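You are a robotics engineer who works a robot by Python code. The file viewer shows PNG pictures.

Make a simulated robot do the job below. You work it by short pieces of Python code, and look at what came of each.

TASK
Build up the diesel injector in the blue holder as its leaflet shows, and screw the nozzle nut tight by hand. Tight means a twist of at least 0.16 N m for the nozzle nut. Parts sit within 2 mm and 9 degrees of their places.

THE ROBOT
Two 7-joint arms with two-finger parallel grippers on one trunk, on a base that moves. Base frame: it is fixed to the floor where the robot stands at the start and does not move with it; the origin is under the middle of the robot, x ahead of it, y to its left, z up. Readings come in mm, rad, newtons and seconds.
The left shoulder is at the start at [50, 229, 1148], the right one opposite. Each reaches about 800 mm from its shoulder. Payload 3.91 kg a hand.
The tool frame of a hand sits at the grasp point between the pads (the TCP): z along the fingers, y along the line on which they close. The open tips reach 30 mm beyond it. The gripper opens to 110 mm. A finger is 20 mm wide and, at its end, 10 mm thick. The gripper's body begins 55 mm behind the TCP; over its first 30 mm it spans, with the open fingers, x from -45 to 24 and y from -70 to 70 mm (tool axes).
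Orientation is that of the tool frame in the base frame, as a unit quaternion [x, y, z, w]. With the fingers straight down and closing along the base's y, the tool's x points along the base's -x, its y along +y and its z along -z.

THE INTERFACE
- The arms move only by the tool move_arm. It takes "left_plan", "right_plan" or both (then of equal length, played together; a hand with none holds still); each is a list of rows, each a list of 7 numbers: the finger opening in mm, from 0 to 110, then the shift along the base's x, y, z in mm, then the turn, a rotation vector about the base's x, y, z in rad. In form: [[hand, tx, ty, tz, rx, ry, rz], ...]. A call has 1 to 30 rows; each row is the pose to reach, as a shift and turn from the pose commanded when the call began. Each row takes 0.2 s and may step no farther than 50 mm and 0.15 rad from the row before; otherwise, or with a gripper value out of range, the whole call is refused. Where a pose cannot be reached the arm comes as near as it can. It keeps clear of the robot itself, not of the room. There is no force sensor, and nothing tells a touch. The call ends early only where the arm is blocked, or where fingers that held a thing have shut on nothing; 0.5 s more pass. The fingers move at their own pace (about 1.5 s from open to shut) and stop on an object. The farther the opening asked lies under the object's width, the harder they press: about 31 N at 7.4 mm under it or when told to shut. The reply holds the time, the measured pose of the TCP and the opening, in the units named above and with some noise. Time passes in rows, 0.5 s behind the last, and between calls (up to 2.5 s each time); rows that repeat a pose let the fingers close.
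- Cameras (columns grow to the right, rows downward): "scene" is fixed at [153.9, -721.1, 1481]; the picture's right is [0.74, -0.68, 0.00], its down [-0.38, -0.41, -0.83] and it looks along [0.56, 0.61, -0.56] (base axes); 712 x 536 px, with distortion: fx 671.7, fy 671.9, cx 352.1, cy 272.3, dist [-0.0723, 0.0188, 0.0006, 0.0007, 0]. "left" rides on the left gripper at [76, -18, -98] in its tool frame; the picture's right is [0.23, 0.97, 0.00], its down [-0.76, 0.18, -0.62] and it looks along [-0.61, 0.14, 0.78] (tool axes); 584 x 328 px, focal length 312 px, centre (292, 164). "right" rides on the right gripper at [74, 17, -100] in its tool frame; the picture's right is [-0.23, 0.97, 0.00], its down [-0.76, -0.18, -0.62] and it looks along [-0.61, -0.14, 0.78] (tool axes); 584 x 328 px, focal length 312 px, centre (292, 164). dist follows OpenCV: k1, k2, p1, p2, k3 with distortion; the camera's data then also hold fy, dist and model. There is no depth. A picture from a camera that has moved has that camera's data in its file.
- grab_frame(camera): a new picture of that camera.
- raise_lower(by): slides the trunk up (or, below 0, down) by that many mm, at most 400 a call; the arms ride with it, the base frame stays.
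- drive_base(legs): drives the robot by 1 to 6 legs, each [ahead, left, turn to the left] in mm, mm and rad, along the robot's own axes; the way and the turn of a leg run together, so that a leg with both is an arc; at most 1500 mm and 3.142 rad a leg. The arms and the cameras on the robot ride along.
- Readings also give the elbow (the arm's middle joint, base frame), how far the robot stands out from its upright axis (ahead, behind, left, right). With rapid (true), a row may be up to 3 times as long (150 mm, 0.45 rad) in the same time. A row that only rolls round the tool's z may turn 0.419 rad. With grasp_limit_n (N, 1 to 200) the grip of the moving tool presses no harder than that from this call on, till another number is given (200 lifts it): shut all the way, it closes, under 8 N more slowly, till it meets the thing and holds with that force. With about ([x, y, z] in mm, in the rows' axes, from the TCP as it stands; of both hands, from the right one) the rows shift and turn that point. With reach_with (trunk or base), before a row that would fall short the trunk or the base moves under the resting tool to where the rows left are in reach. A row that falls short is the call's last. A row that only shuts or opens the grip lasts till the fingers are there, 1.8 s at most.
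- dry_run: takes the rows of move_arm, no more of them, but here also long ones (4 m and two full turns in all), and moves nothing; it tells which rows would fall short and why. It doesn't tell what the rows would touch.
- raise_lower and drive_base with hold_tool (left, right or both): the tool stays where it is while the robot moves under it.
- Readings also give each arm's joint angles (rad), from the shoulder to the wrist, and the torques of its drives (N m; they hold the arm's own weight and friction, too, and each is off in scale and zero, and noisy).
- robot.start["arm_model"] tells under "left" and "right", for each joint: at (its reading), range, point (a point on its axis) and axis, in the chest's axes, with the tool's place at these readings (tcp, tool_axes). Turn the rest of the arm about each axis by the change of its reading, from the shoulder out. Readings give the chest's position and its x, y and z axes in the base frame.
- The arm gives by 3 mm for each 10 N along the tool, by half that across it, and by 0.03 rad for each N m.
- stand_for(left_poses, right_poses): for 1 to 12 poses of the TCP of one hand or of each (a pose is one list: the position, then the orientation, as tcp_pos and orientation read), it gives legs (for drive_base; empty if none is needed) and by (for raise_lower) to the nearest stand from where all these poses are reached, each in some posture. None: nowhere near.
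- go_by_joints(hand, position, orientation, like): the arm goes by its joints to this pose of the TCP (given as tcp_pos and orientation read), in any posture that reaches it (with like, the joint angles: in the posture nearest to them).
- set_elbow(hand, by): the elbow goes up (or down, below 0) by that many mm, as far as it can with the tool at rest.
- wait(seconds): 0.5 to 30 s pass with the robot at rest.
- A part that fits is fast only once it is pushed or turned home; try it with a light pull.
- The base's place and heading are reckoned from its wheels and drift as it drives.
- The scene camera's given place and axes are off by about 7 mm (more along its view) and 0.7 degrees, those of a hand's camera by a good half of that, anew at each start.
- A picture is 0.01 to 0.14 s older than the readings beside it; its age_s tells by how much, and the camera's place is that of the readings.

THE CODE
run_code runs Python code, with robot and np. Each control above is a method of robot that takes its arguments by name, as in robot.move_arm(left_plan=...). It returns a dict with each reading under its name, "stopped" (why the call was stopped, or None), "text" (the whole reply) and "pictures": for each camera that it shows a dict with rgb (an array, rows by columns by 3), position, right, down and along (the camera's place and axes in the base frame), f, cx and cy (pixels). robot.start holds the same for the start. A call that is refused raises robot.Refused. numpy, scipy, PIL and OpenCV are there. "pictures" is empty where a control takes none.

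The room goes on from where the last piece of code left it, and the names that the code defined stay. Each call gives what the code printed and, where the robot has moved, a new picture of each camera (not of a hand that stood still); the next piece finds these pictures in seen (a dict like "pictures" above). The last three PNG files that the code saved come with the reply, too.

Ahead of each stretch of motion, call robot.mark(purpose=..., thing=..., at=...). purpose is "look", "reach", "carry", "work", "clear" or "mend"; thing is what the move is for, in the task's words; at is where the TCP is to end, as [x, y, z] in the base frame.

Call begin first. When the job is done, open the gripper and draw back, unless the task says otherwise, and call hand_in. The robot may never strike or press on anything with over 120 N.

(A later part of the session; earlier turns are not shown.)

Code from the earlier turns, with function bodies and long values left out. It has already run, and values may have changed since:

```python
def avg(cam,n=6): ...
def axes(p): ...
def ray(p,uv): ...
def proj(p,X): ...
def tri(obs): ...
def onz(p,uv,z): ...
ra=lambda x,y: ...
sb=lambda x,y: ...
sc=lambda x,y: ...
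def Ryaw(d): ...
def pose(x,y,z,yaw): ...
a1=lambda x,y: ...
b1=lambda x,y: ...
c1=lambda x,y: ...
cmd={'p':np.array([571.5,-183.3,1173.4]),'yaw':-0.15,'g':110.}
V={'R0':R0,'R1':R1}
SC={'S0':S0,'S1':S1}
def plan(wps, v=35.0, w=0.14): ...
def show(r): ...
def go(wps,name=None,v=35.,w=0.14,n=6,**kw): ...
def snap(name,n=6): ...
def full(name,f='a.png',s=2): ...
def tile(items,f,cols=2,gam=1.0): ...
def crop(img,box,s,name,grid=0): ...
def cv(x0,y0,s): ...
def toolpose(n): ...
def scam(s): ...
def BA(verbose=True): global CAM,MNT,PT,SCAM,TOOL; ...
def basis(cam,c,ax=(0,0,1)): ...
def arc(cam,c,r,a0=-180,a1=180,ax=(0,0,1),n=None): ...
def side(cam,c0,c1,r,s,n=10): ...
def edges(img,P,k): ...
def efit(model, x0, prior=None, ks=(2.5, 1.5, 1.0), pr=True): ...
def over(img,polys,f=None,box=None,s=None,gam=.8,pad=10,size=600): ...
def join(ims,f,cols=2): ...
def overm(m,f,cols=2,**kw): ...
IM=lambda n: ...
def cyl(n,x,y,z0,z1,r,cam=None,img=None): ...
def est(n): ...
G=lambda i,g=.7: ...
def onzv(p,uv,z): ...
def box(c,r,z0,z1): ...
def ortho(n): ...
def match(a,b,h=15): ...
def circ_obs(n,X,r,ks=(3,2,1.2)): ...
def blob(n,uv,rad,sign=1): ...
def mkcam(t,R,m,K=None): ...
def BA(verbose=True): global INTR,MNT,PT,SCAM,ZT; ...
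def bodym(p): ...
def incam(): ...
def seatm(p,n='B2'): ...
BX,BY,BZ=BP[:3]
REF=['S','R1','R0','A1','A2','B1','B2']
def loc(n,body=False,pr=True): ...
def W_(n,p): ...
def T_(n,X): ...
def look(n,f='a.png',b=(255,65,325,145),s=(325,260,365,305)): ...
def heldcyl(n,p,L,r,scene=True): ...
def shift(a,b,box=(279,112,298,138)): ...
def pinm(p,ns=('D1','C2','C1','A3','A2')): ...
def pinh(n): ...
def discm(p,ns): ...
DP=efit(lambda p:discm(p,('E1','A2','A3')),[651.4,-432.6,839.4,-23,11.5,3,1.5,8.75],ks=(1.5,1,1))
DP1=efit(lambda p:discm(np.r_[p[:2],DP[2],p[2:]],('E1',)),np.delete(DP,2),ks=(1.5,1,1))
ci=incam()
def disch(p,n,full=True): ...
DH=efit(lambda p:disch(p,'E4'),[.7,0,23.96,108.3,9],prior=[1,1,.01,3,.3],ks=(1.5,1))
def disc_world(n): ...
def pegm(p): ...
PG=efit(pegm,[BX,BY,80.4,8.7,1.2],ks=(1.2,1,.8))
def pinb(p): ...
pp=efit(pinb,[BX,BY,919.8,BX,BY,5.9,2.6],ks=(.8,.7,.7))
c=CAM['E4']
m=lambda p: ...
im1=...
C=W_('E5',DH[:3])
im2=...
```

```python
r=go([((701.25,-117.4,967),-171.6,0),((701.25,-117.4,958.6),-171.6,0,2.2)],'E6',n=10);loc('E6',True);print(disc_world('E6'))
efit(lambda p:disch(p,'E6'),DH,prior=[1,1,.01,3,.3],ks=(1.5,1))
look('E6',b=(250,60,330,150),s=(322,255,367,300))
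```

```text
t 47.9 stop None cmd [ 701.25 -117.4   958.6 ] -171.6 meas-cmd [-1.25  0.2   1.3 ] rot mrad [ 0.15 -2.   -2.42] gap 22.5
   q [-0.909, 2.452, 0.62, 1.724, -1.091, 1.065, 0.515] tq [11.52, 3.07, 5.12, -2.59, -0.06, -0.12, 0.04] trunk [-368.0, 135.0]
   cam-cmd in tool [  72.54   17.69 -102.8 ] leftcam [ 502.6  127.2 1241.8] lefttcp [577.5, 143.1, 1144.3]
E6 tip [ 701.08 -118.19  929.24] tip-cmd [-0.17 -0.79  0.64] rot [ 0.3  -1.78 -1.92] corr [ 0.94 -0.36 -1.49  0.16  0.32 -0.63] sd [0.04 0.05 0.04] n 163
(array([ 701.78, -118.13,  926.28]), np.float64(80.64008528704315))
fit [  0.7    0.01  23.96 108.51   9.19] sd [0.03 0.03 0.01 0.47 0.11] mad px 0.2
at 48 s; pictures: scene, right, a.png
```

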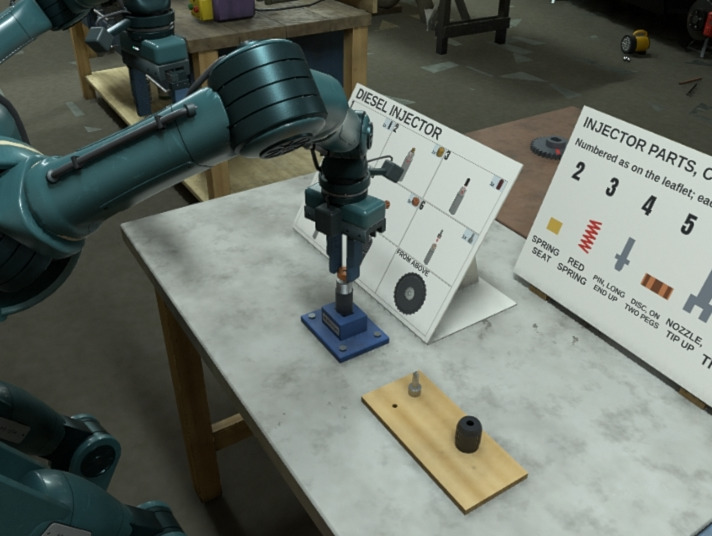

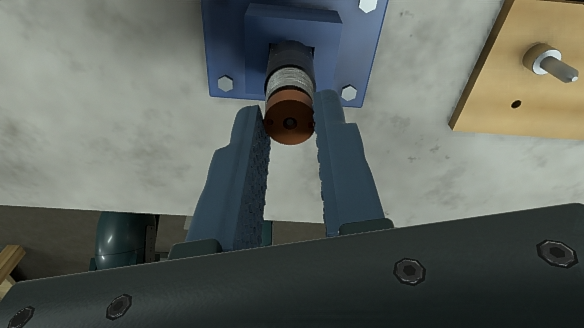

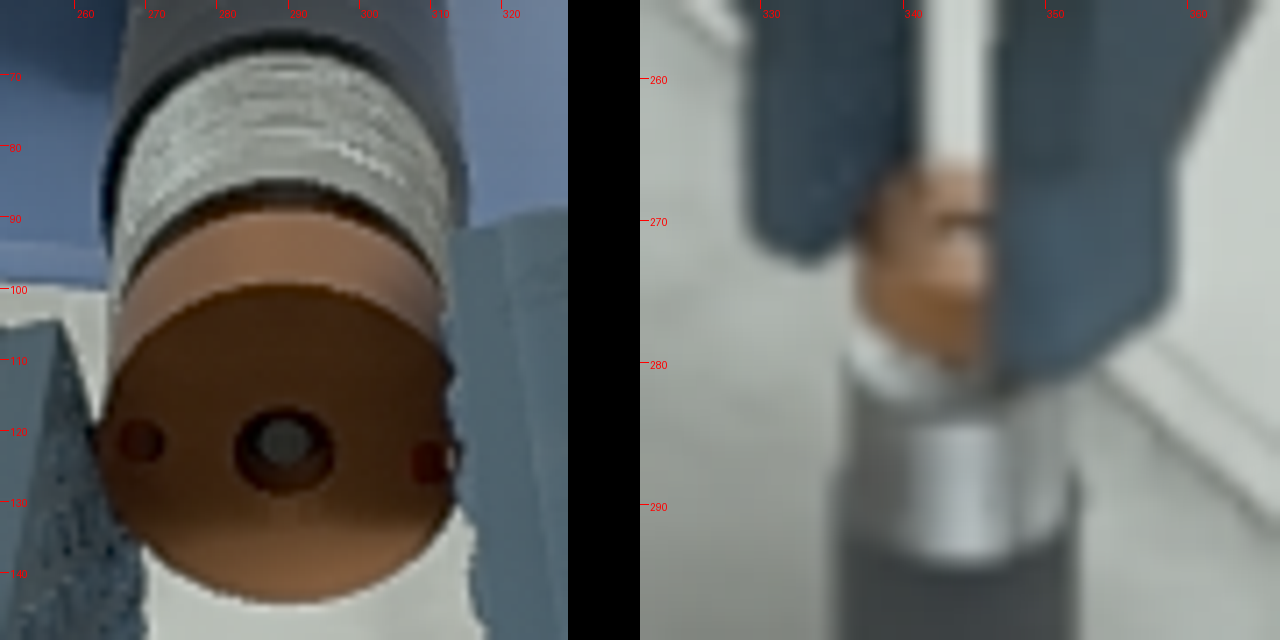

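```python
r=go([((701.15,-117.0,958),-171.6,0),((701.15,-117.0,951.7),-171.6,0,1.3)],'E7',n=10);loc('E7',True);print(disc_world('E7'))
efit(lambda p:disch(p,'E7'),DH,prior=[1,1,.01,3,.3],ks=(1.5,1))
look('E7',b=(250,60,330,150),s=(322,255,367,300))
```

```text
t 49.4 stop None cmd [ 701.15 -117.    951.7 ] -171.6 meas-cmd [ 0.15 -1.3  -0.6 ] rot mrad [ 0.15 -2.   -2.42] gap 22.5
   q [-0.922, 2.456, 0.614, 1.724, -1.098, 1.051, 0.518] tq [11.71, 2.86, 4.92, -2.78, -0.01, 0.02, -0.02] trunk [-368.0, 135.0]
   cam-cmd in tool [  74.13   17.21 -102.4 ] leftcam [ 502.4  127.3 1241.9] lefttcp [577.4, 143.1, 1144.4]
E7 tip [ 700.74 -118.09  922.73] tip-cmd [-0.41 -1.09  1.03] rot [-0.25 -1.46 -1.61] corr [-0.7  -0.56 -0.17 -0.45  0.13  0.37] sd [0.04 0.05 0.04] n 154
(array([ 701.45, -118.02,  919.77]), np.float64(80.65771953569835))
fit [  0.74   0.02  23.96 108.63   8.81] sd [0.03 0.03 0.01 0.32 0.09] mad px 0.18
at 49 s; pictures: scene, right, a.png
```

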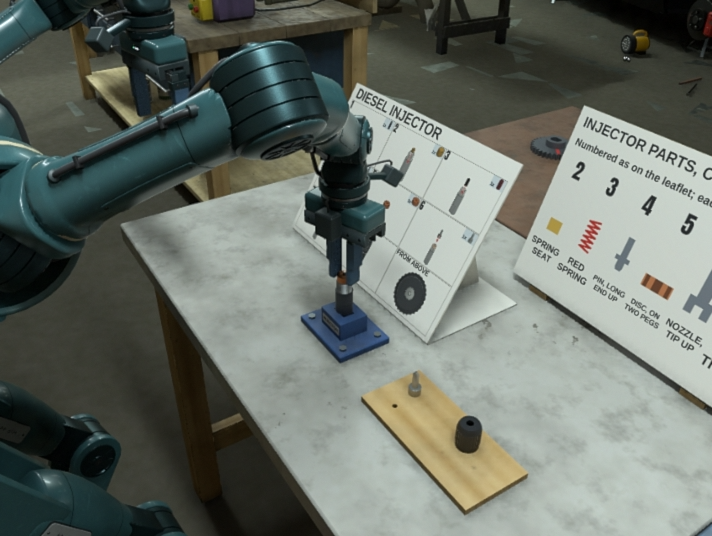

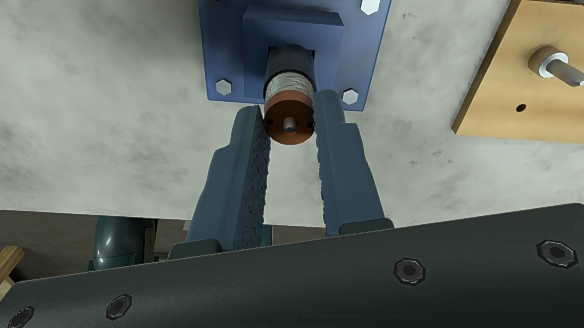

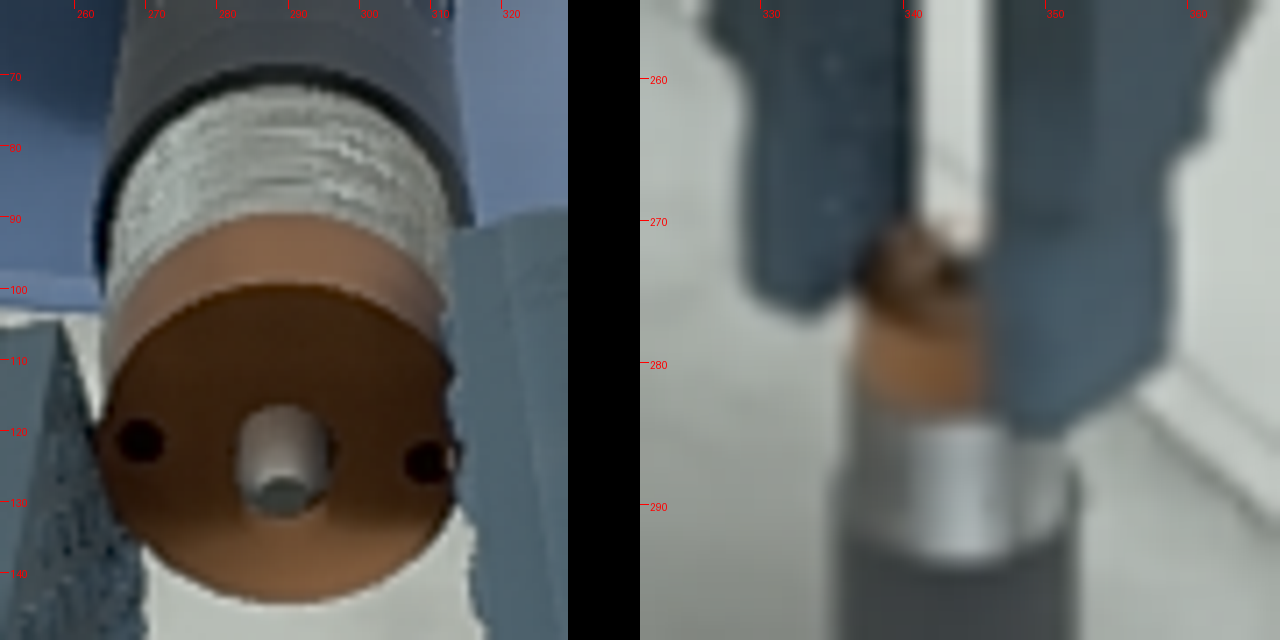

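```python
robot.mark(purpose="clear",thing="disc",at=[701.2,-117,951.7])
r=go([(cmd['p'],-171.6,32)],'E8');loc('E8',True);look('E8',b=(250,60,330,150),s=(322,255,367,300))
def nozm(p,ns):
    x,y,z0,z1,rb,rs,zt=p;o=[]
    for n in ns:
        c=CAM[n];i=IM(n)
        o+=[(i,arc(c,(x,y,z1),rb,-120,120)),(i,arc(c,(x,y,z0),rb,-70,70)),(i,arc(c,(x,y,z1),rs,-70,70)),(i,arc(c,(x,y,zt),1.5,n=10))]+[(i,side(c,(x,y,z1+1),(x,y,zt-6),rs,s,10)) for s in (1,-1)]
    return o
m=lambda p:nozm(p,('D1','D3','A3','E4','E5','B1'))
NZ=efit(m,[678.3,-289.8,830.2,842,8.5,4.5,869.2],ks=(2.5,1.5,1));overm(m(NZ),'b.png',3,size=400,pad=8)
```

```text
t 50.0 stop None cmd [ 701.15 -117.    951.7 ] -171.6 meas-cmd [ 0.15 -1.3  -0.7 ] rot mrad [ 0.15 -2.   -2.42] gap 32.0
   q [-0.922, 2.456, 0.614, 1.724, -1.098, 1.051, 0.518] tq [11.93, 2.84, 5.12, -2.73, 0.02, 0.0, -0.02] trunk [-368.0, 135.0]
   cam-cmd in tool [  74.13   17.21 -102.3 ] leftcam [ 502.5  127.3 1241.8] lefttcp [577.4, 143.1, 1144.3]
E8 tip [ 700.71 -118.15  922.64] tip-cmd [-0.44 -1.15  0.94] rot [-0.28 -1.04 -1.6 ] corr [-0.7  -0.61 -0.16 -0.4   0.37  0.4 ] sd [0.05 0.05 0.04] n 130
fit [ 678.34 -289.79  829.67  842.43    8.59    4.47  869.4 ] sd [0.01 0.01 0.07 0.04 0.01 0.01 0.04] mad px 0.14
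at 50 s; pictures: scene, right, a.png, b.png
```

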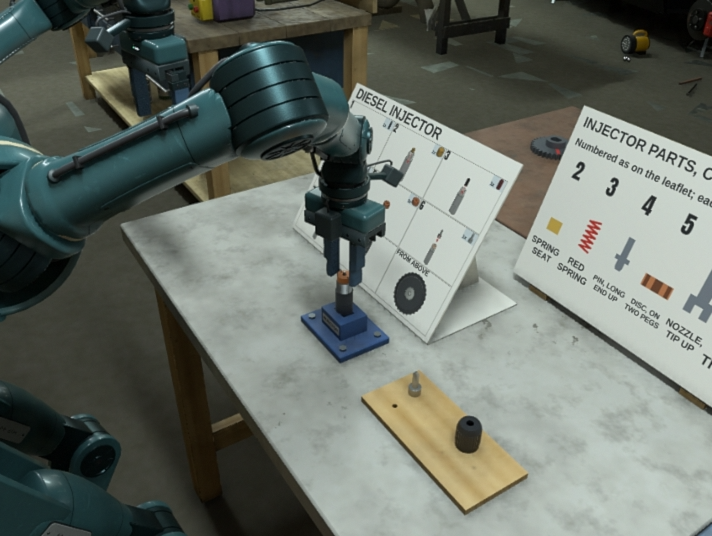

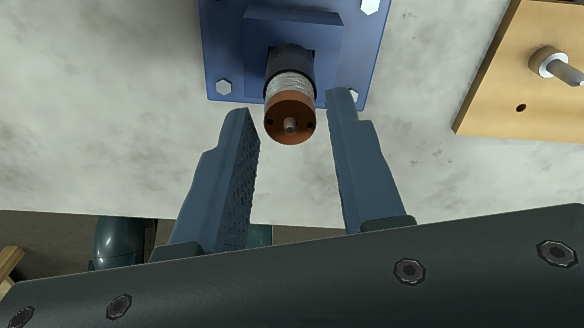

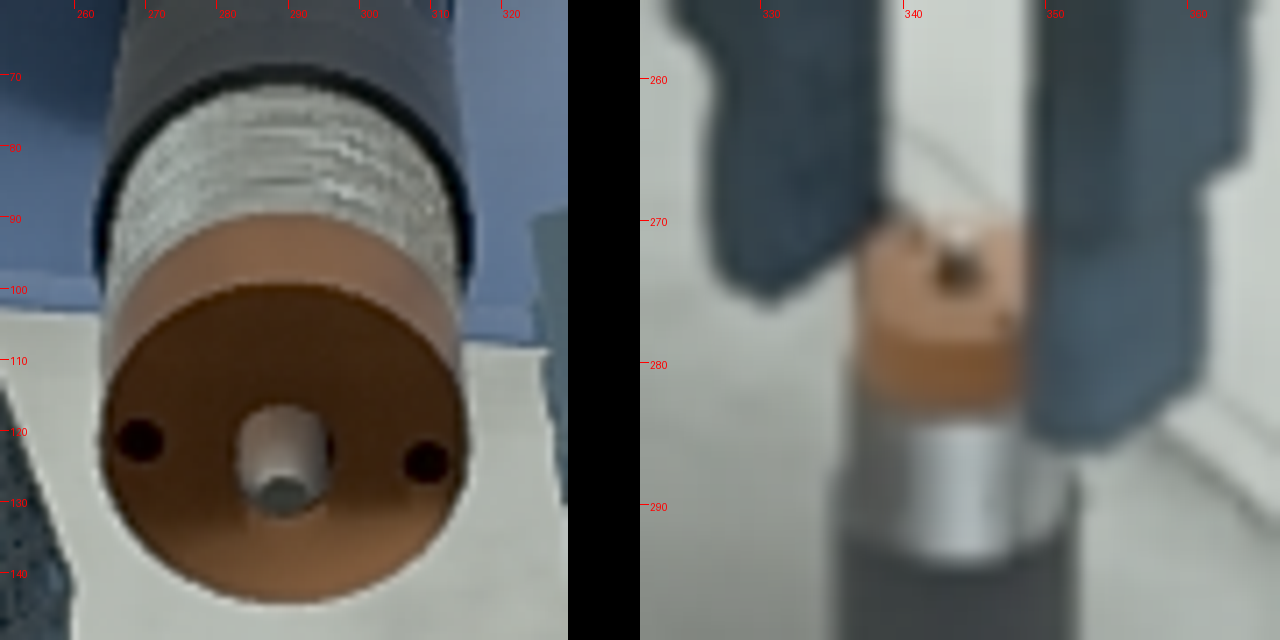

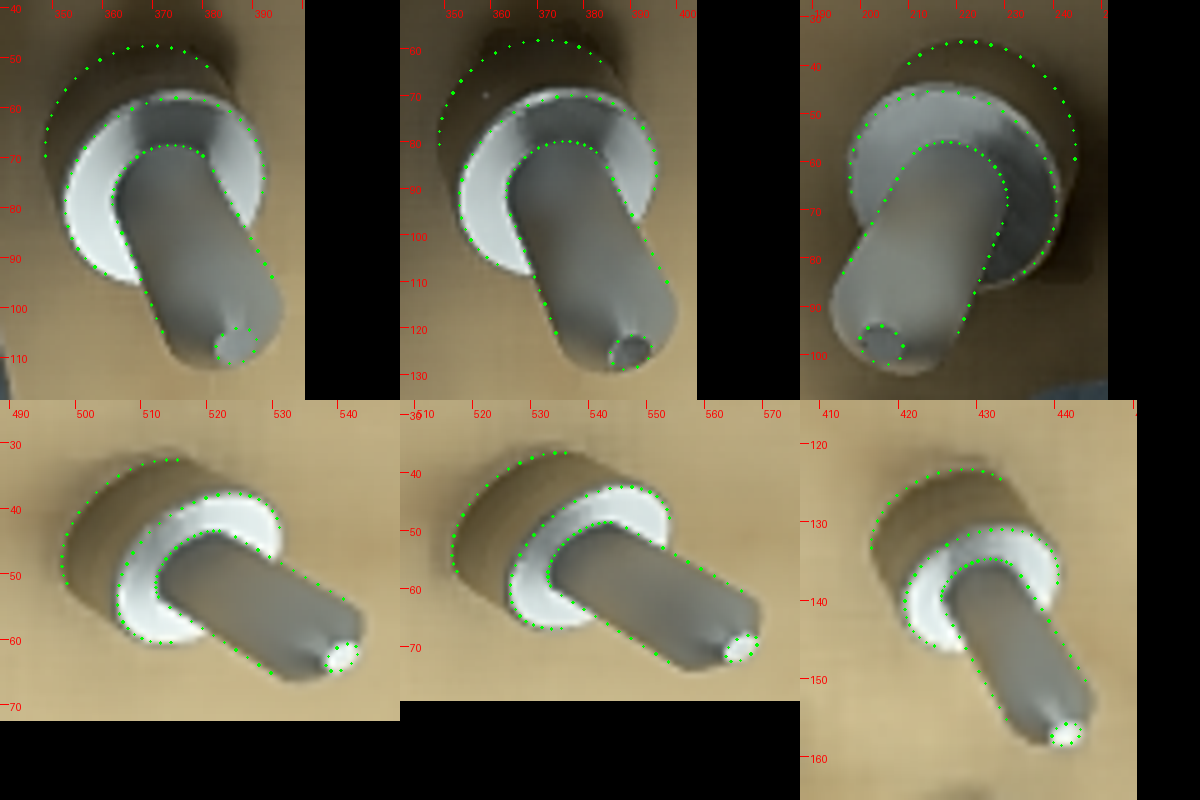

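```python
REF.append('E4');ortho('E4')
robot.mark(purpose="reach",thing="nozzle",at=[678.3,-289.8,863])
r=go([((701.2,-117,980),-171.6,32,15),((699,-140,985),-171.6,32),((681,-272,940),-171.6,32,45),((678.7,-289,916),-171.6,32,45),((678.7,-289.1,904),-171.6,32)],'F1');loc('F1')
def nzfit(n):
    m=lambda p:nozm(np.r_[p,NZ[2:]],(n,));return efit(m,NZ[:2],ks=(2,1.5,1))
p=nzfit('F1');e=p-W_('F1',[0,0,30])[:2];print(e)
if np.linalg.norm(p-NZ[:2])<1 and np.linalg.norm(e)<2.5:
    q=(*(cmd['p'][:2]+e*.5),862.6)
    r=go([(q,-171.6,32,10)],'F2');loc('F2');p=nzfit('F2');print(T_('F2',[*p,842.4]));look('F2',b=(245,75,335,165),s=(390,360,435,405))
```

```text
t 52.2 stop None cmd [ 678.7 -289.1  904. ] -171.6 meas-cmd [-2.5  0.  -0.5] rot mrad [ 0.    0.   -0.43] gap 32.0
   q [-0.927, 2.1, 0.468, 1.583, -1.225, 1.065, 0.126] tq [10.76, 4.93, 5.1, -1.77, -0.11, -0.06, 0.02] trunk [-368.0, 135.0]
   cam-cmd in tool [ 71.71  18.17 -98.9 ] leftcam [ 502.6  127.3 1241.7] lefttcp [577.5, 143.1, 1144.2]
F1 tip [ 677.17 -288.89  872.73] tip-cmd [-1.53  0.21 -1.27] rot [-0.34  0.18 -0.43] corr [ 0.65  1.13 -0.34  0.05  0.88  0.35] sd [0.07 0.08 0.08] n 80
fit [ 678.5  -289.69] sd [0.03 0.02] mad px 0.16
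[ 1.34 -0.8 ]
t 53.5 stop None cmd [ 679.37 -289.5   862.6 ] -171.6 meas-cmd [-1.77 -0.8   0.  ] rot mrad [ 0.    0.   -2.42] gap 32.0
   q [-1.026, 2.157, 0.419, 1.539, -1.18, 0.93, 0.103] tq [10.78, 4.69, 4.93, -2.11, -0.11, -0.01, 0.01] trunk [-368.0, 135.0]
   cam-cmd in tool [ 73.29  18.71 -99.5 ] leftcam [ 502.4  127.1 1241.8] lefttcp [577.4, 142.9, 1144.3]
F2 tip [ 678.23 -290.94  832.54] tip-cmd [-1.14 -1.44 -0.06] rot [-0.45 -1.52 -3.15] corr [-0.39 -0.09  0.37 -0.24  0.08 -0.94] sd [0.23 0.2  0.31] n 23
fit [ 678.28 -289.94] sd [0.03 0.02] mad px 0.13
[ 0.21 -0.98 20.14]
at 54 s; pictures: scene, right, a.png
```

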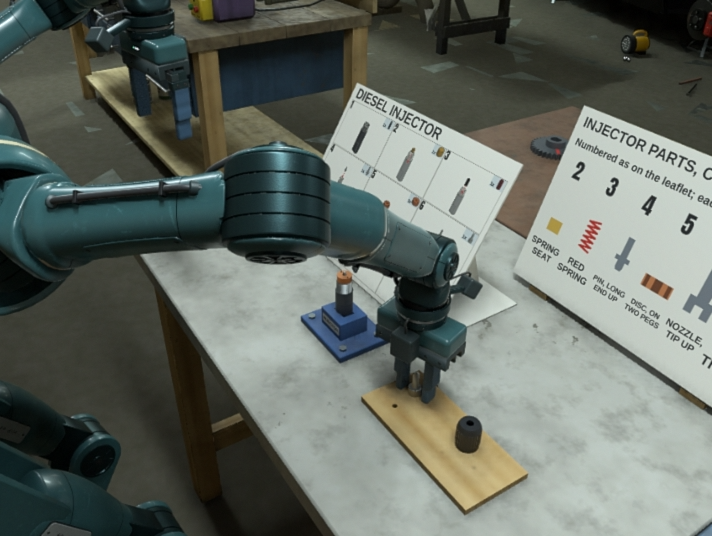

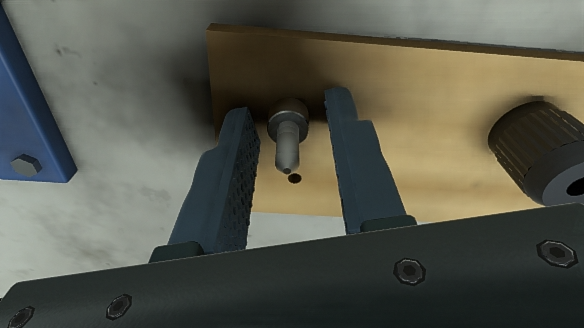

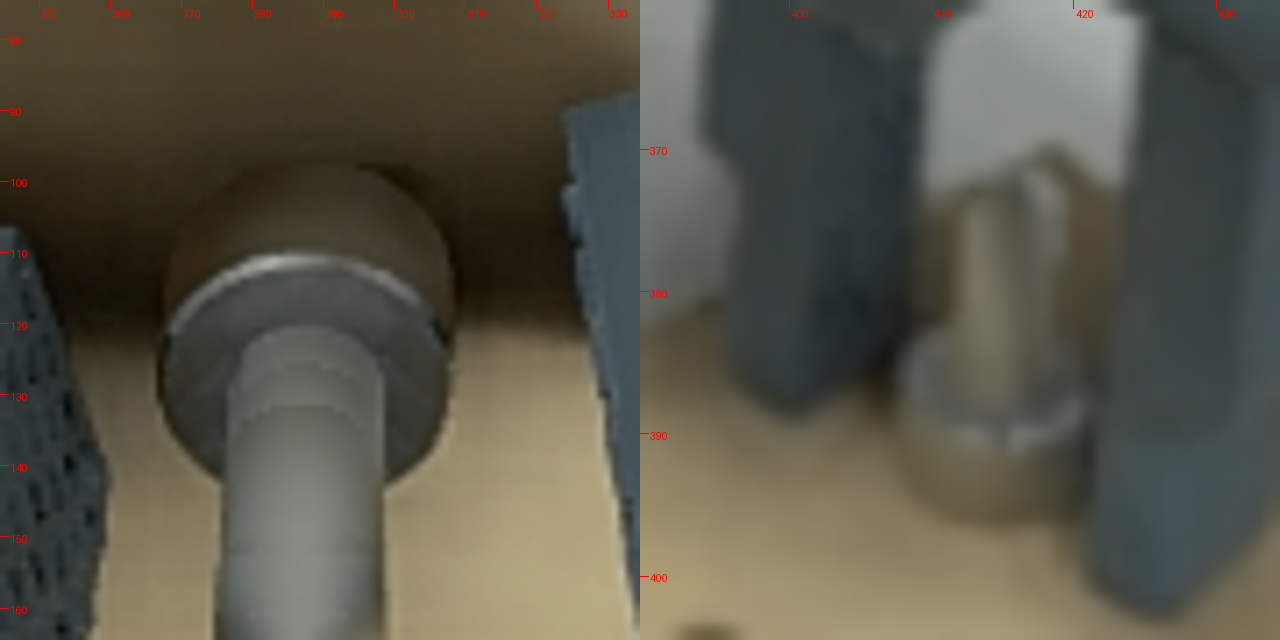

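```python
r=go([(cmd['p'],-171.6,0)],'F3',grasp_limit_n=14)
def nozh(p,n):
    x,y,z,x2,y2=p;i=IM(n);a=np.array([x,y,z]);b=np.array([x2,y2,z-26.97]);ax=(b-a)/26.97
    return [(i,arc(ci,a,8.59,-90,50,-ax)),(i,arc(ci,a-ax*12.76,8.59,-70,50,-ax)),(i,arc(ci,a,4.47,-70,70,-ax)),(i,arc(ci,b,1.5,n=10))]+[(i,side(ci,a+ax,b-6*ax,4.47,s,10)) for s in (1,-1)]
NH=efit(lambda p:nozh(p,'F3'),[.2,0,20.14,.2,0],prior=[1,1,.01,1,1],ks=(2,1.5,1))
if 16<r['right_finger_gap']<18.6 and np.abs(NH[:2]-NH[3:]).max()<.6:
    robot.mark(purpose="carry",thing="nozzle",at=[701.5,-117.8,961])
    r=go([((679.4,-289.5,900),-171.6,0,20),((682,-268,945),-171.6,0,45),((698,-147,993),-171.6,0,45),((701.5,-119,990),-171.6,0),((701.7,-117.2,982),-171.6,0),((701.7,-117.2,967),-171.6,0,5)],'F4');loc('F4',True)
    NH=efit(lambda p:nozh(p,'F4'),NH,prior=[1,1,.01,1,1],ks=(2,1.5,1))
    NB=[*(NH[:2]+(NH[:2]-NH[3:])*.45),32.35];print('bottom',W_('F4',NB))
    overm(nozh(NH,'F4'),'b.png');look('F4',b=(245,55,335,180),s=(322,240,367,300))
print('pin top',circ_obs('E8',(701.5,-117.9,933.3),1.5,(1.5,1)),onz(CAM['E8'],circ_obs('E8',(701.5,-117.9,933.3),1.5,(1.5,1)),933.3))
```

```text
t 54.9 stop None cmd [ 679.37 -289.5   862.6 ] -171.6 meas-cmd [-1.67 -0.7   0.2 ] rot mrad [ 0.15 -2.   -2.42] gap 17.2
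   q [-1.026, 2.157, 0.419, 1.539, -1.182, 0.93, 0.103] tq [10.52, 4.34, 4.74, -2.25, -0.03, 0.0, -0.01] trunk [-368.0, 135.0]
   cam-cmd in tool [ 73.4   18.62 -99.7 ] leftcam [ 502.5  127.3 1241.8] lefttcp [577.5, 143.1, 1144.3]
fit [-0.01  0.18 20.14  0.03 -0.03] sd [0.03 0.03 0.01 0.05 0.04] mad px 0.1
t 57.7 stop None cmd [ 701.7 -117.2  967. ] -171.6 meas-cmd [-0.6  0.   0.3] rot mrad [ 0.    0.   -2.42] gap 16.9
   q [-0.899, 2.449, 0.628, 1.723, -1.086, 1.084, 0.515] tq [11.77, 3.11, 5.03, -2.7, -0.11, -0.04, 0.02] trunk [-368.0, 135.0]
   cam-cmd in tool [ 72.84  17.43 -99.3 ] leftcam [ 502.6  127.3 1241.8] lefttcp [577.5, 143.1, 1144.3]
F4 tip [ 700.89 -117.64  936.65] tip-cmd [-0.81 -0.44 -0.35] rot [-0.26 -0.53 -1.91] corr [ 0.1  -0.   -0.05  0.77 -0.8  -0.56] sd [0.04 0.04 0.04] n 270
fit [ 0.13  0.06 20.14 -0.03  0.02] sd [0.02 0.03 0.01 0.05 0.04] mad px 0.12
bottom [ 701.09 -117.69  934.3 ]
pin top (np.float64(289.4864044645964), np.float64(129.63254766078902)) [ 701.08 -118.01  933.3 ]
at 58 s; pictures: scene, right, b.png, a.png
```

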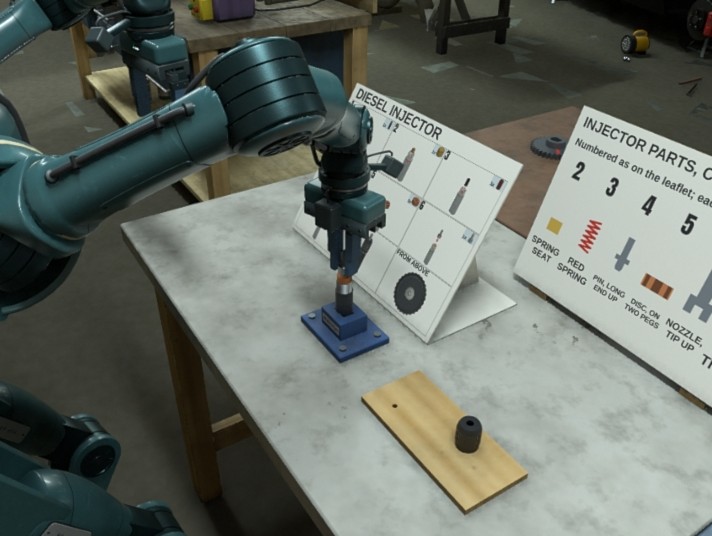

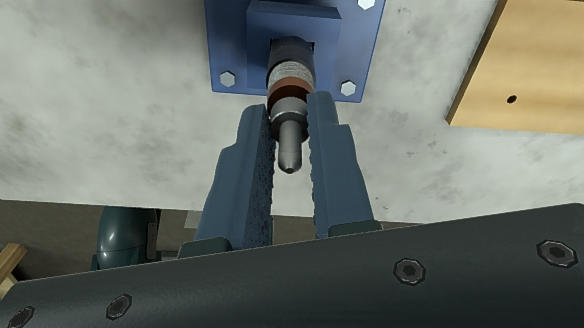

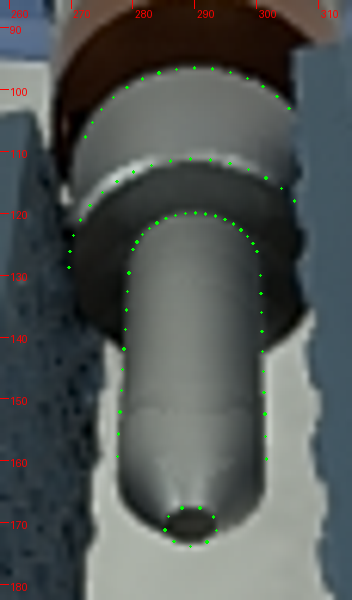

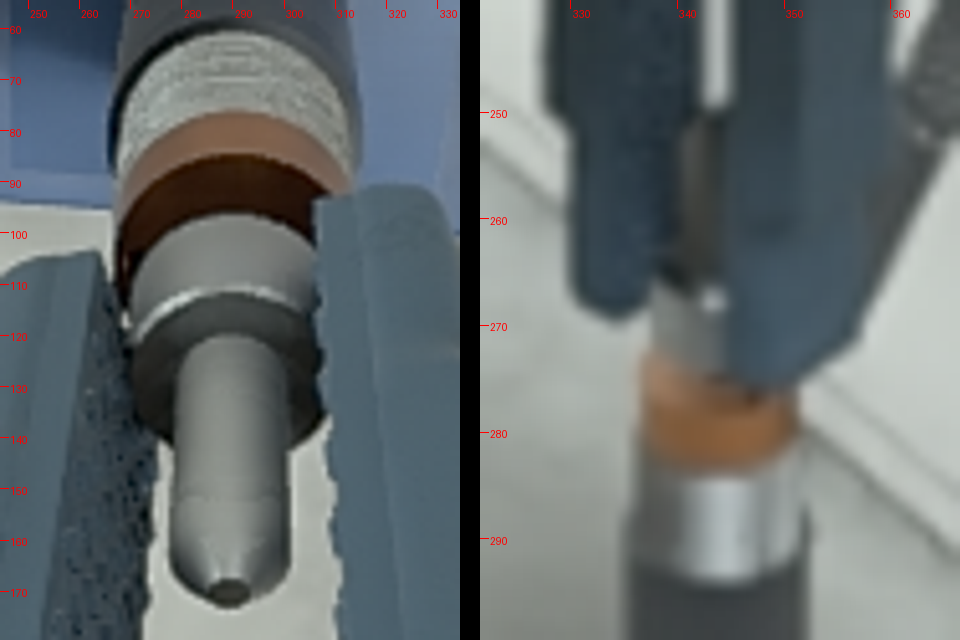

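```python
r=go([((701.9,-117.2,960.6),-171.6,0,1.6)],'F5');loc('F5',True)
N2=efit(lambda p:nozh(p,'F5'),NH,prior=[1,1,.01,1,1],ks=(2,1.5,1));print('bottom',W_('F5',NB))
look('F5',b=(245,55,335,180),s=(322,240,367,300))
```

```text
t 59.0 stop None cmd [ 701.9 -117.2  960.6] -171.6 meas-cmd [-0.7 -0.1  1. ] rot mrad [ 0.15 -2.   -2.42] gap 16.9
   q [-0.911, 2.45, 0.625, 1.719, -1.091, 1.072, 0.513] tq [11.79, 3.0, 5.03, -3.19, -0.04, -0.05, -0.04] trunk [-368.0, 135.0]
   cam-cmd in tool [  73.39   17.1  -101.8 ] leftcam [ 502.5  127.3 1241.8] lefttcp [577.4, 143.1, 1144.3]
F5 tip [ 701.61 -118.31  931.38] tip-cmd [-0.29 -1.11  0.78] rot [-0.11 -0.75 -2.02] corr [ 0.23 -0.96 -0.65  0.31  0.89 -0.44] sd [0.04 0.04 0.03] n 260
fit [ 0.09  0.06 20.14 -0.01  0.02] sd [0.02 0.03 0.01 0.05 0.04] mad px 0.15
bottom [ 701.82 -118.36  929.03]
at 59 s; pictures: scene, right, a.png
```

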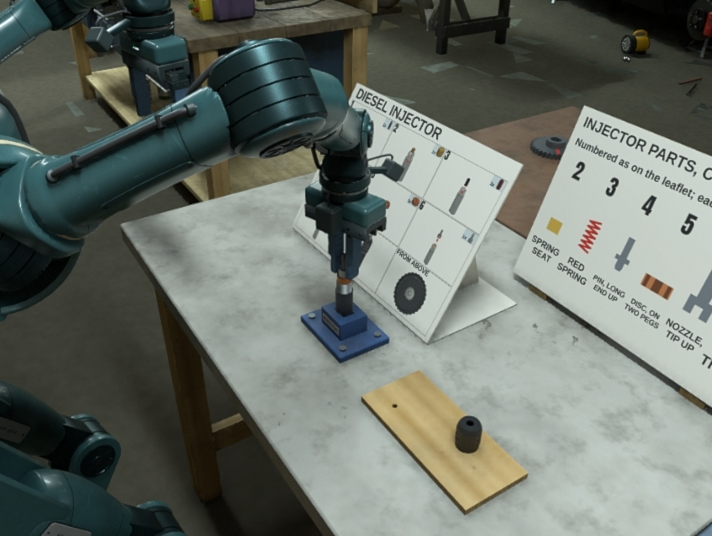

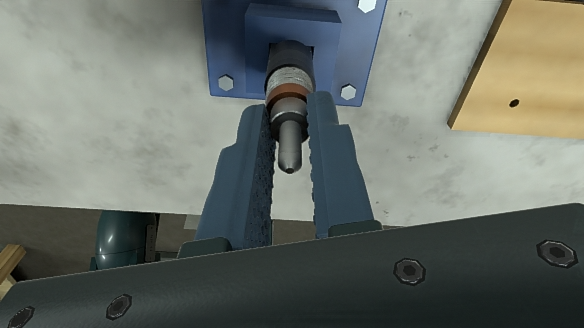

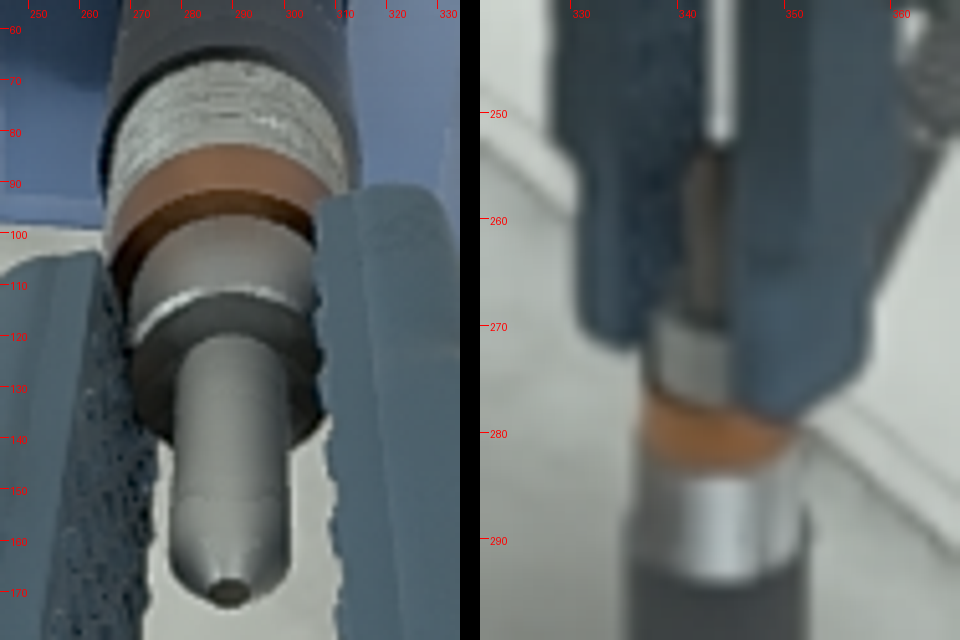

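```python
robot.mark(purpose="clear",thing="nozzle",at=[701.9,-117.2,960.6])
r=go([(cmd['p'],-171.6,48)],'F6');loc('F6',True)
m=lambda p:nozm(np.r_[p[:2],NZ[2:]+np.array([1,1,0,0,1])*p[2]],('F6',))
NP=efit(m,[701.7,-118.2,98.8],prior=[1,1,.01])
look('F6',b=(245,55,335,180),s=(322,240,367,300))
V['tmp']={'rgb':SC['F6']['rgb']};print(onz(SCAM,blob('tmp',(469.6,422.7),6,-1),868.3))
join([crop(G(V['F2']['rgb'],.6),(474,85,584,215),5,None,10),crop(G(V['F1']['rgb'],.6),(440,30,570,160),5,None,10),crop(G(V['E2']['rgb'],.6),(220,0,350,130),5,None,10),crop(G(SC['F6']['rgb'],.6),(445,408,495,458),13,None,10)],'b.png')
```

```text
t 59.8 stop None cmd [ 701.9 -117.2  960.6] -171.6 meas-cmd [-0.6 -0.1  1. ] rot mrad [ 0.15 -2.   -2.42] gap 47.9
   q [-0.911, 2.45, 0.625, 1.719, -1.091, 1.072, 0.513] tq [11.75, 2.76, 5.03, -2.64, 0.01, 0.03, -0.03] trunk [-368.0, 135.0]
   cam-cmd in tool [  73.47   17.22 -101.7 ] leftcam [ 502.5  127.3 1241.8] lefttcp [577.4, 143.1, 1144.3]
F6 tip [ 701.69 -118.41  931.31] tip-cmd [-0.21 -1.21  0.71] rot [-0.04 -0.86 -2.02] corr [ 0.21 -0.99 -0.65  0.36  0.8  -0.49] sd [0.05 0.04 0.04] n 158
fit [ 701.9 -118.5   98.8] sd [0.02 0.02 0.01] mad px 0.22
[ 660.86 -398.01  868.3 ]
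at 60 s; pictures: scene, right, a.png, b.png
```

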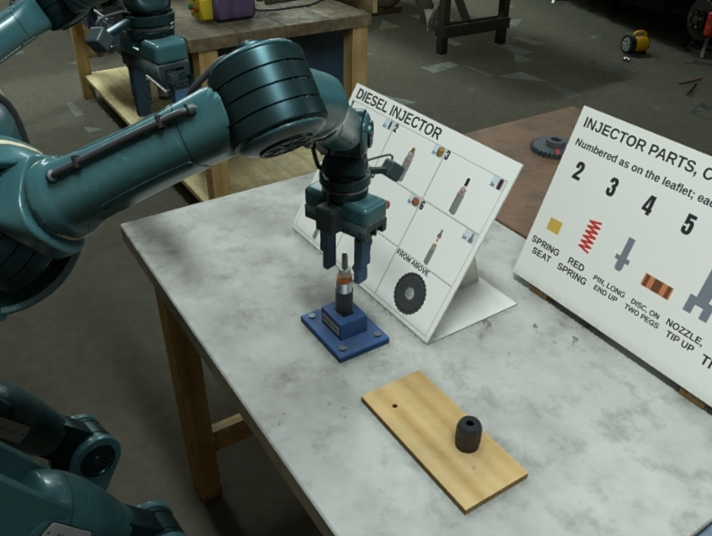

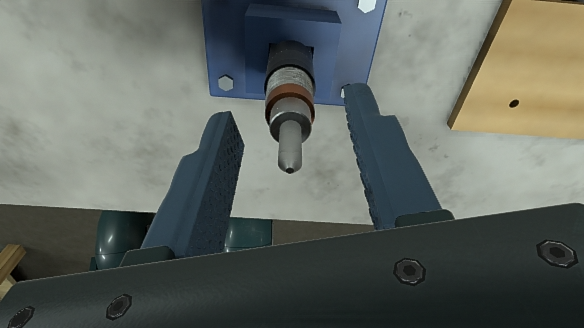

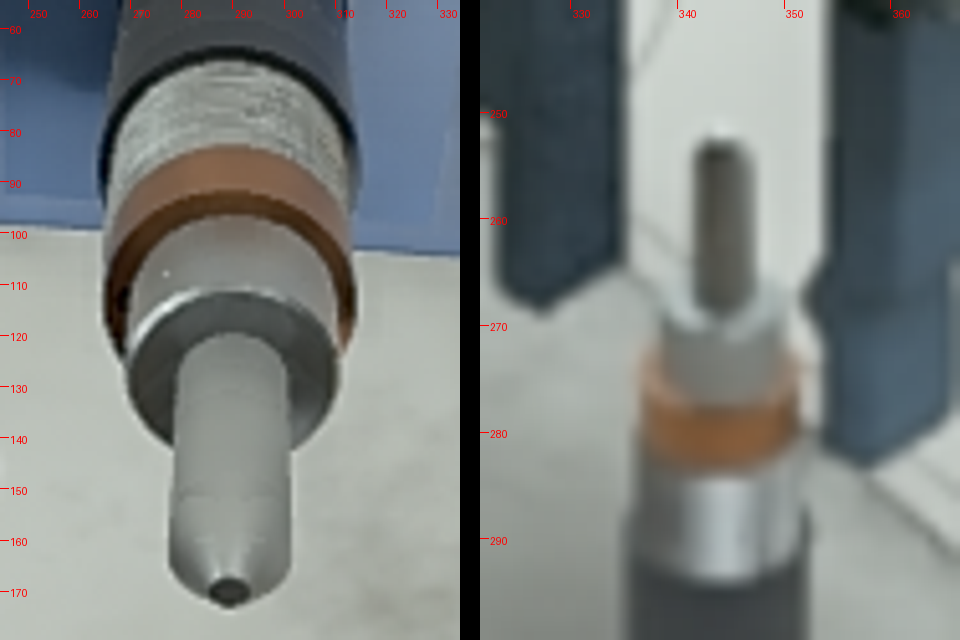

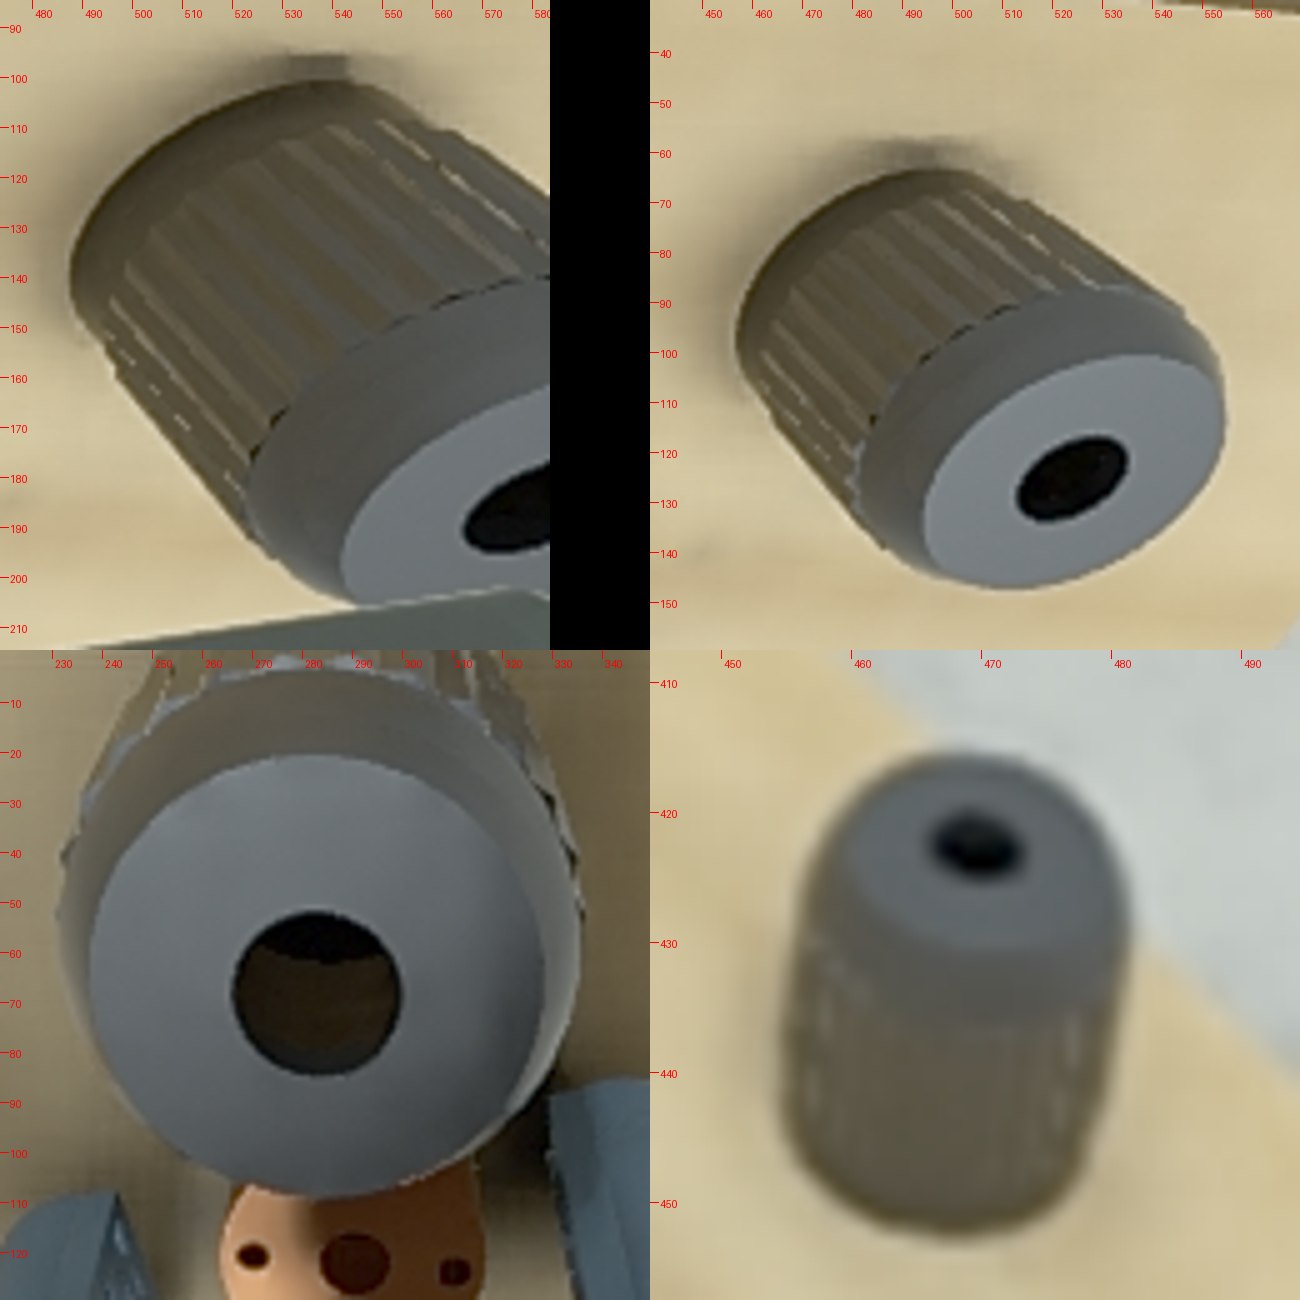

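```python
def nutm(p,ns=('E1','E2','F1')):
    x,y,zt,rh,rt,z0,r0=p;o=[]
    for n in ns:
        c=CAM[n];i=IM(n);o+=[(i,arc(c,(x,y,zt),rh)),(i,arc(c,(x,y,zt),rt))]
        if n[0]!='E': o+=[(i,arc(c,(x,y,z0),r0,-85,85))]
    return o
NU=efit(nutm,[660.86,-398,868.3,5,13.4,830.2,16],ks=(3,2,1));overm(nutm(NU),'a.png',3,size=400)
c=CAM['E2']
print(efit(lambda p:[(IM('E2'),arc(c,(NU[0],NU[1],p[0]),NU[3],140,220))],[860],ks=(6,3,1)))
for z in (866,864,862,860,858,856): print(z,arc(c,(NU[0],NU[1],z),NU[3],180,180,n=2)[0])
rows=[[48,0,0,40,0,0,np.radians(a)] for a in (0,80,150,160,170,80,0,-80,-150,-170,-185)]
print(robot.dry_run(right_plan=rows)['text'])
print([l for l in r['text'].split('\n') if 'allow' in l])
```

```text
fit [ 660.82 -398.37  867.99    4.9    13.03  830.08   15.41] sd [0.01 0.02 0.04 0.01 0.01 0.18 0.1 ] mad px 0.16
fit [864.26] sd [0.57] mad px 0.02
[864.26]
866 [282.02  81.84]
864 [282.2   79.06]
862 [282.37  76.36]
860 [282.54  73.75]
858 [282.71  71.21]
856 [282.87  68.76]
right hand would fall short: row 10, 11 (row 10: joint 2, 7 at its end (1 is at the shoulder); short by 1.0 mm and 0.332 rad; another posture of the arm reaches the last pose; with reach_with the robot looks for a place from which the rows are in reach)
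["right joints allow a turn about the tool's z of: [2.443, -3.491]"]
at 60 s; pictures: scene, a.png
```

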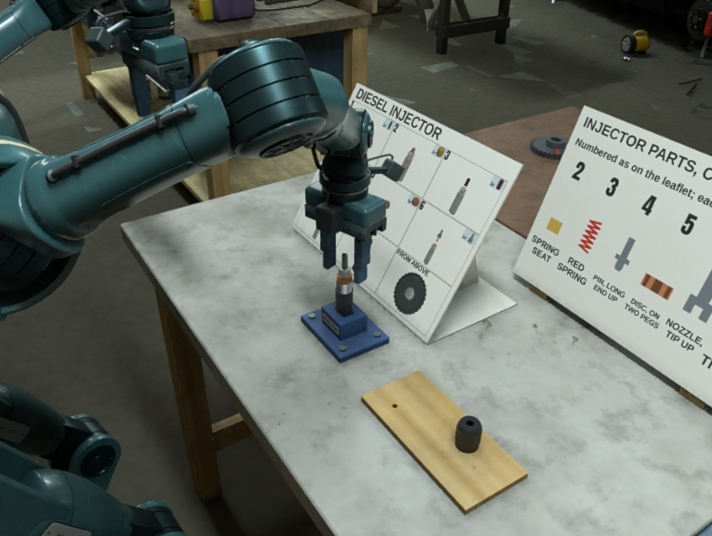

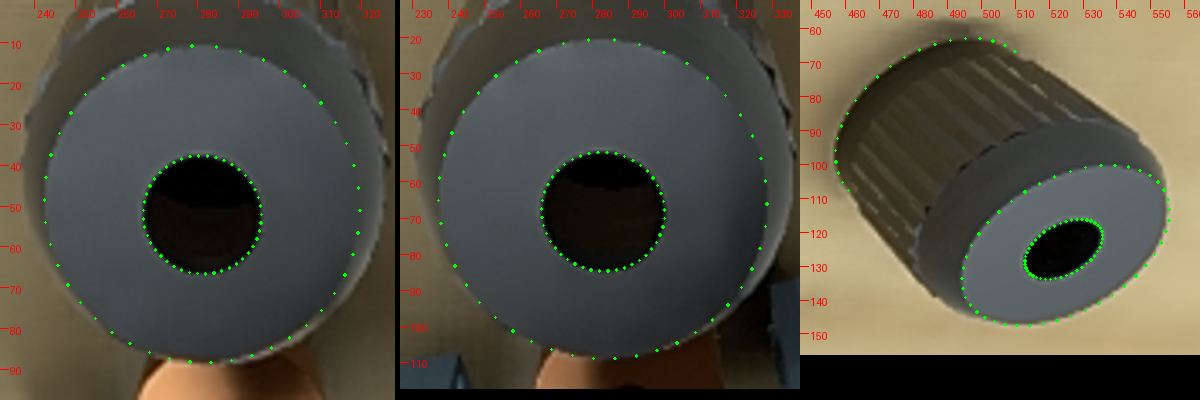

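```python
robot.mark(purpose="reach",thing="nozzle nut",at=[660.8,-398.4,870])
r=go([((701.9,-117.2,1012),-171.6,48,18),((698,-145,1015),-163.6,48),((664,-378,945),-96,48,45),((661.4,-397,918),-88,48,45),((661.4,-397.7,903),-88,48)],'G1');loc('G1')
def nufit(n):
    return efit(lambda p:nutm(np.r_[p,NU[2:]],(n,)),NU[:2],ks=(2,1.5,1))
p=nufit('G1');e=p-W_('G1',[0,0,30])[:2];print(e)
if np.linalg.norm(p-NU[:2])<1 and np.linalg.norm(e)<2.5:
    q=(*(cmd['p'][:2]+e*.4),869.6)
    r=go([(q,-88,48,9)],'G2');loc('G2');p=nufit('G2');print(T_('G2',[*p,868]));look('G2',b=(220,60,360,200),s=(440,405,495,460))
```

```text
t 63.3 stop None cmd [ 661.4 -397.7  903. ] -88 meas-cmd [-2.  -0.2  0.4] rot mrad [-2.88  2.78 -0.96] gap 47.9
   q [-0.956, 1.939, 0.517, 1.337, -1.237, 1.176, -1.653] tq [8.64, 6.69, 5.22, -2.42, 0.03, 0.12, 0.03] trunk [-368.0, 135.0]
   cam-cmd in tool [ 73.65  16.98 -99.7 ] leftcam [ 502.4  127.1 1241.8] lefttcp [577.4, 143.0, 1144.3]
G1 tip [ 660.12 -398.24  873.86] tip-cmd [-1.28 -0.54  0.86] rot [-1.43 -0.09 -2.17] corr [-0.33 -0.12  0.8   0.68 -2.16 -0.63] sd [0.06 0.04 0.03] n 107
fit [ 660.77 -398.43] sd [0.02 0.02] mad px 0.11
[ 0.65 -0.19]
t 64.4 stop None cmd [ 661.66 -397.77  869.6 ] -88 meas-cmd [-0.96 -0.93 -0.5 ] rot mrad [-4.22 -1.49 -3.79] gap 47.9
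   q [-1.007, 2.019, 0.387, 1.307, -1.114, 1.026, -1.695] tq [9.76, 5.92, 5.08, -2.38, -0.07, 0.0, 0.04] trunk [-368.0, 135.0]
   cam-cmd in tool [ 73.19  18.   -99.9 ] leftcam [ 502.5  127.1 1241.7] lefttcp [577.5, 143.0, 1144.2]
G2 tip [ 660.95 -398.13  839.92] tip-cmd [-0.71 -0.36  0.32] rot [-3.01  1.39 -4.03] corr [-0.58  0.73  0.39  0.57 -0.2  -0.5 ] sd [0.07 0.04 0.03] n 48
fit [ 660.77 -398.42] sd [0.02 0.02] mad px 0.1
[-0.37 -0.23  1.92]
at 64 s; pictures: scene, right, a.png
```

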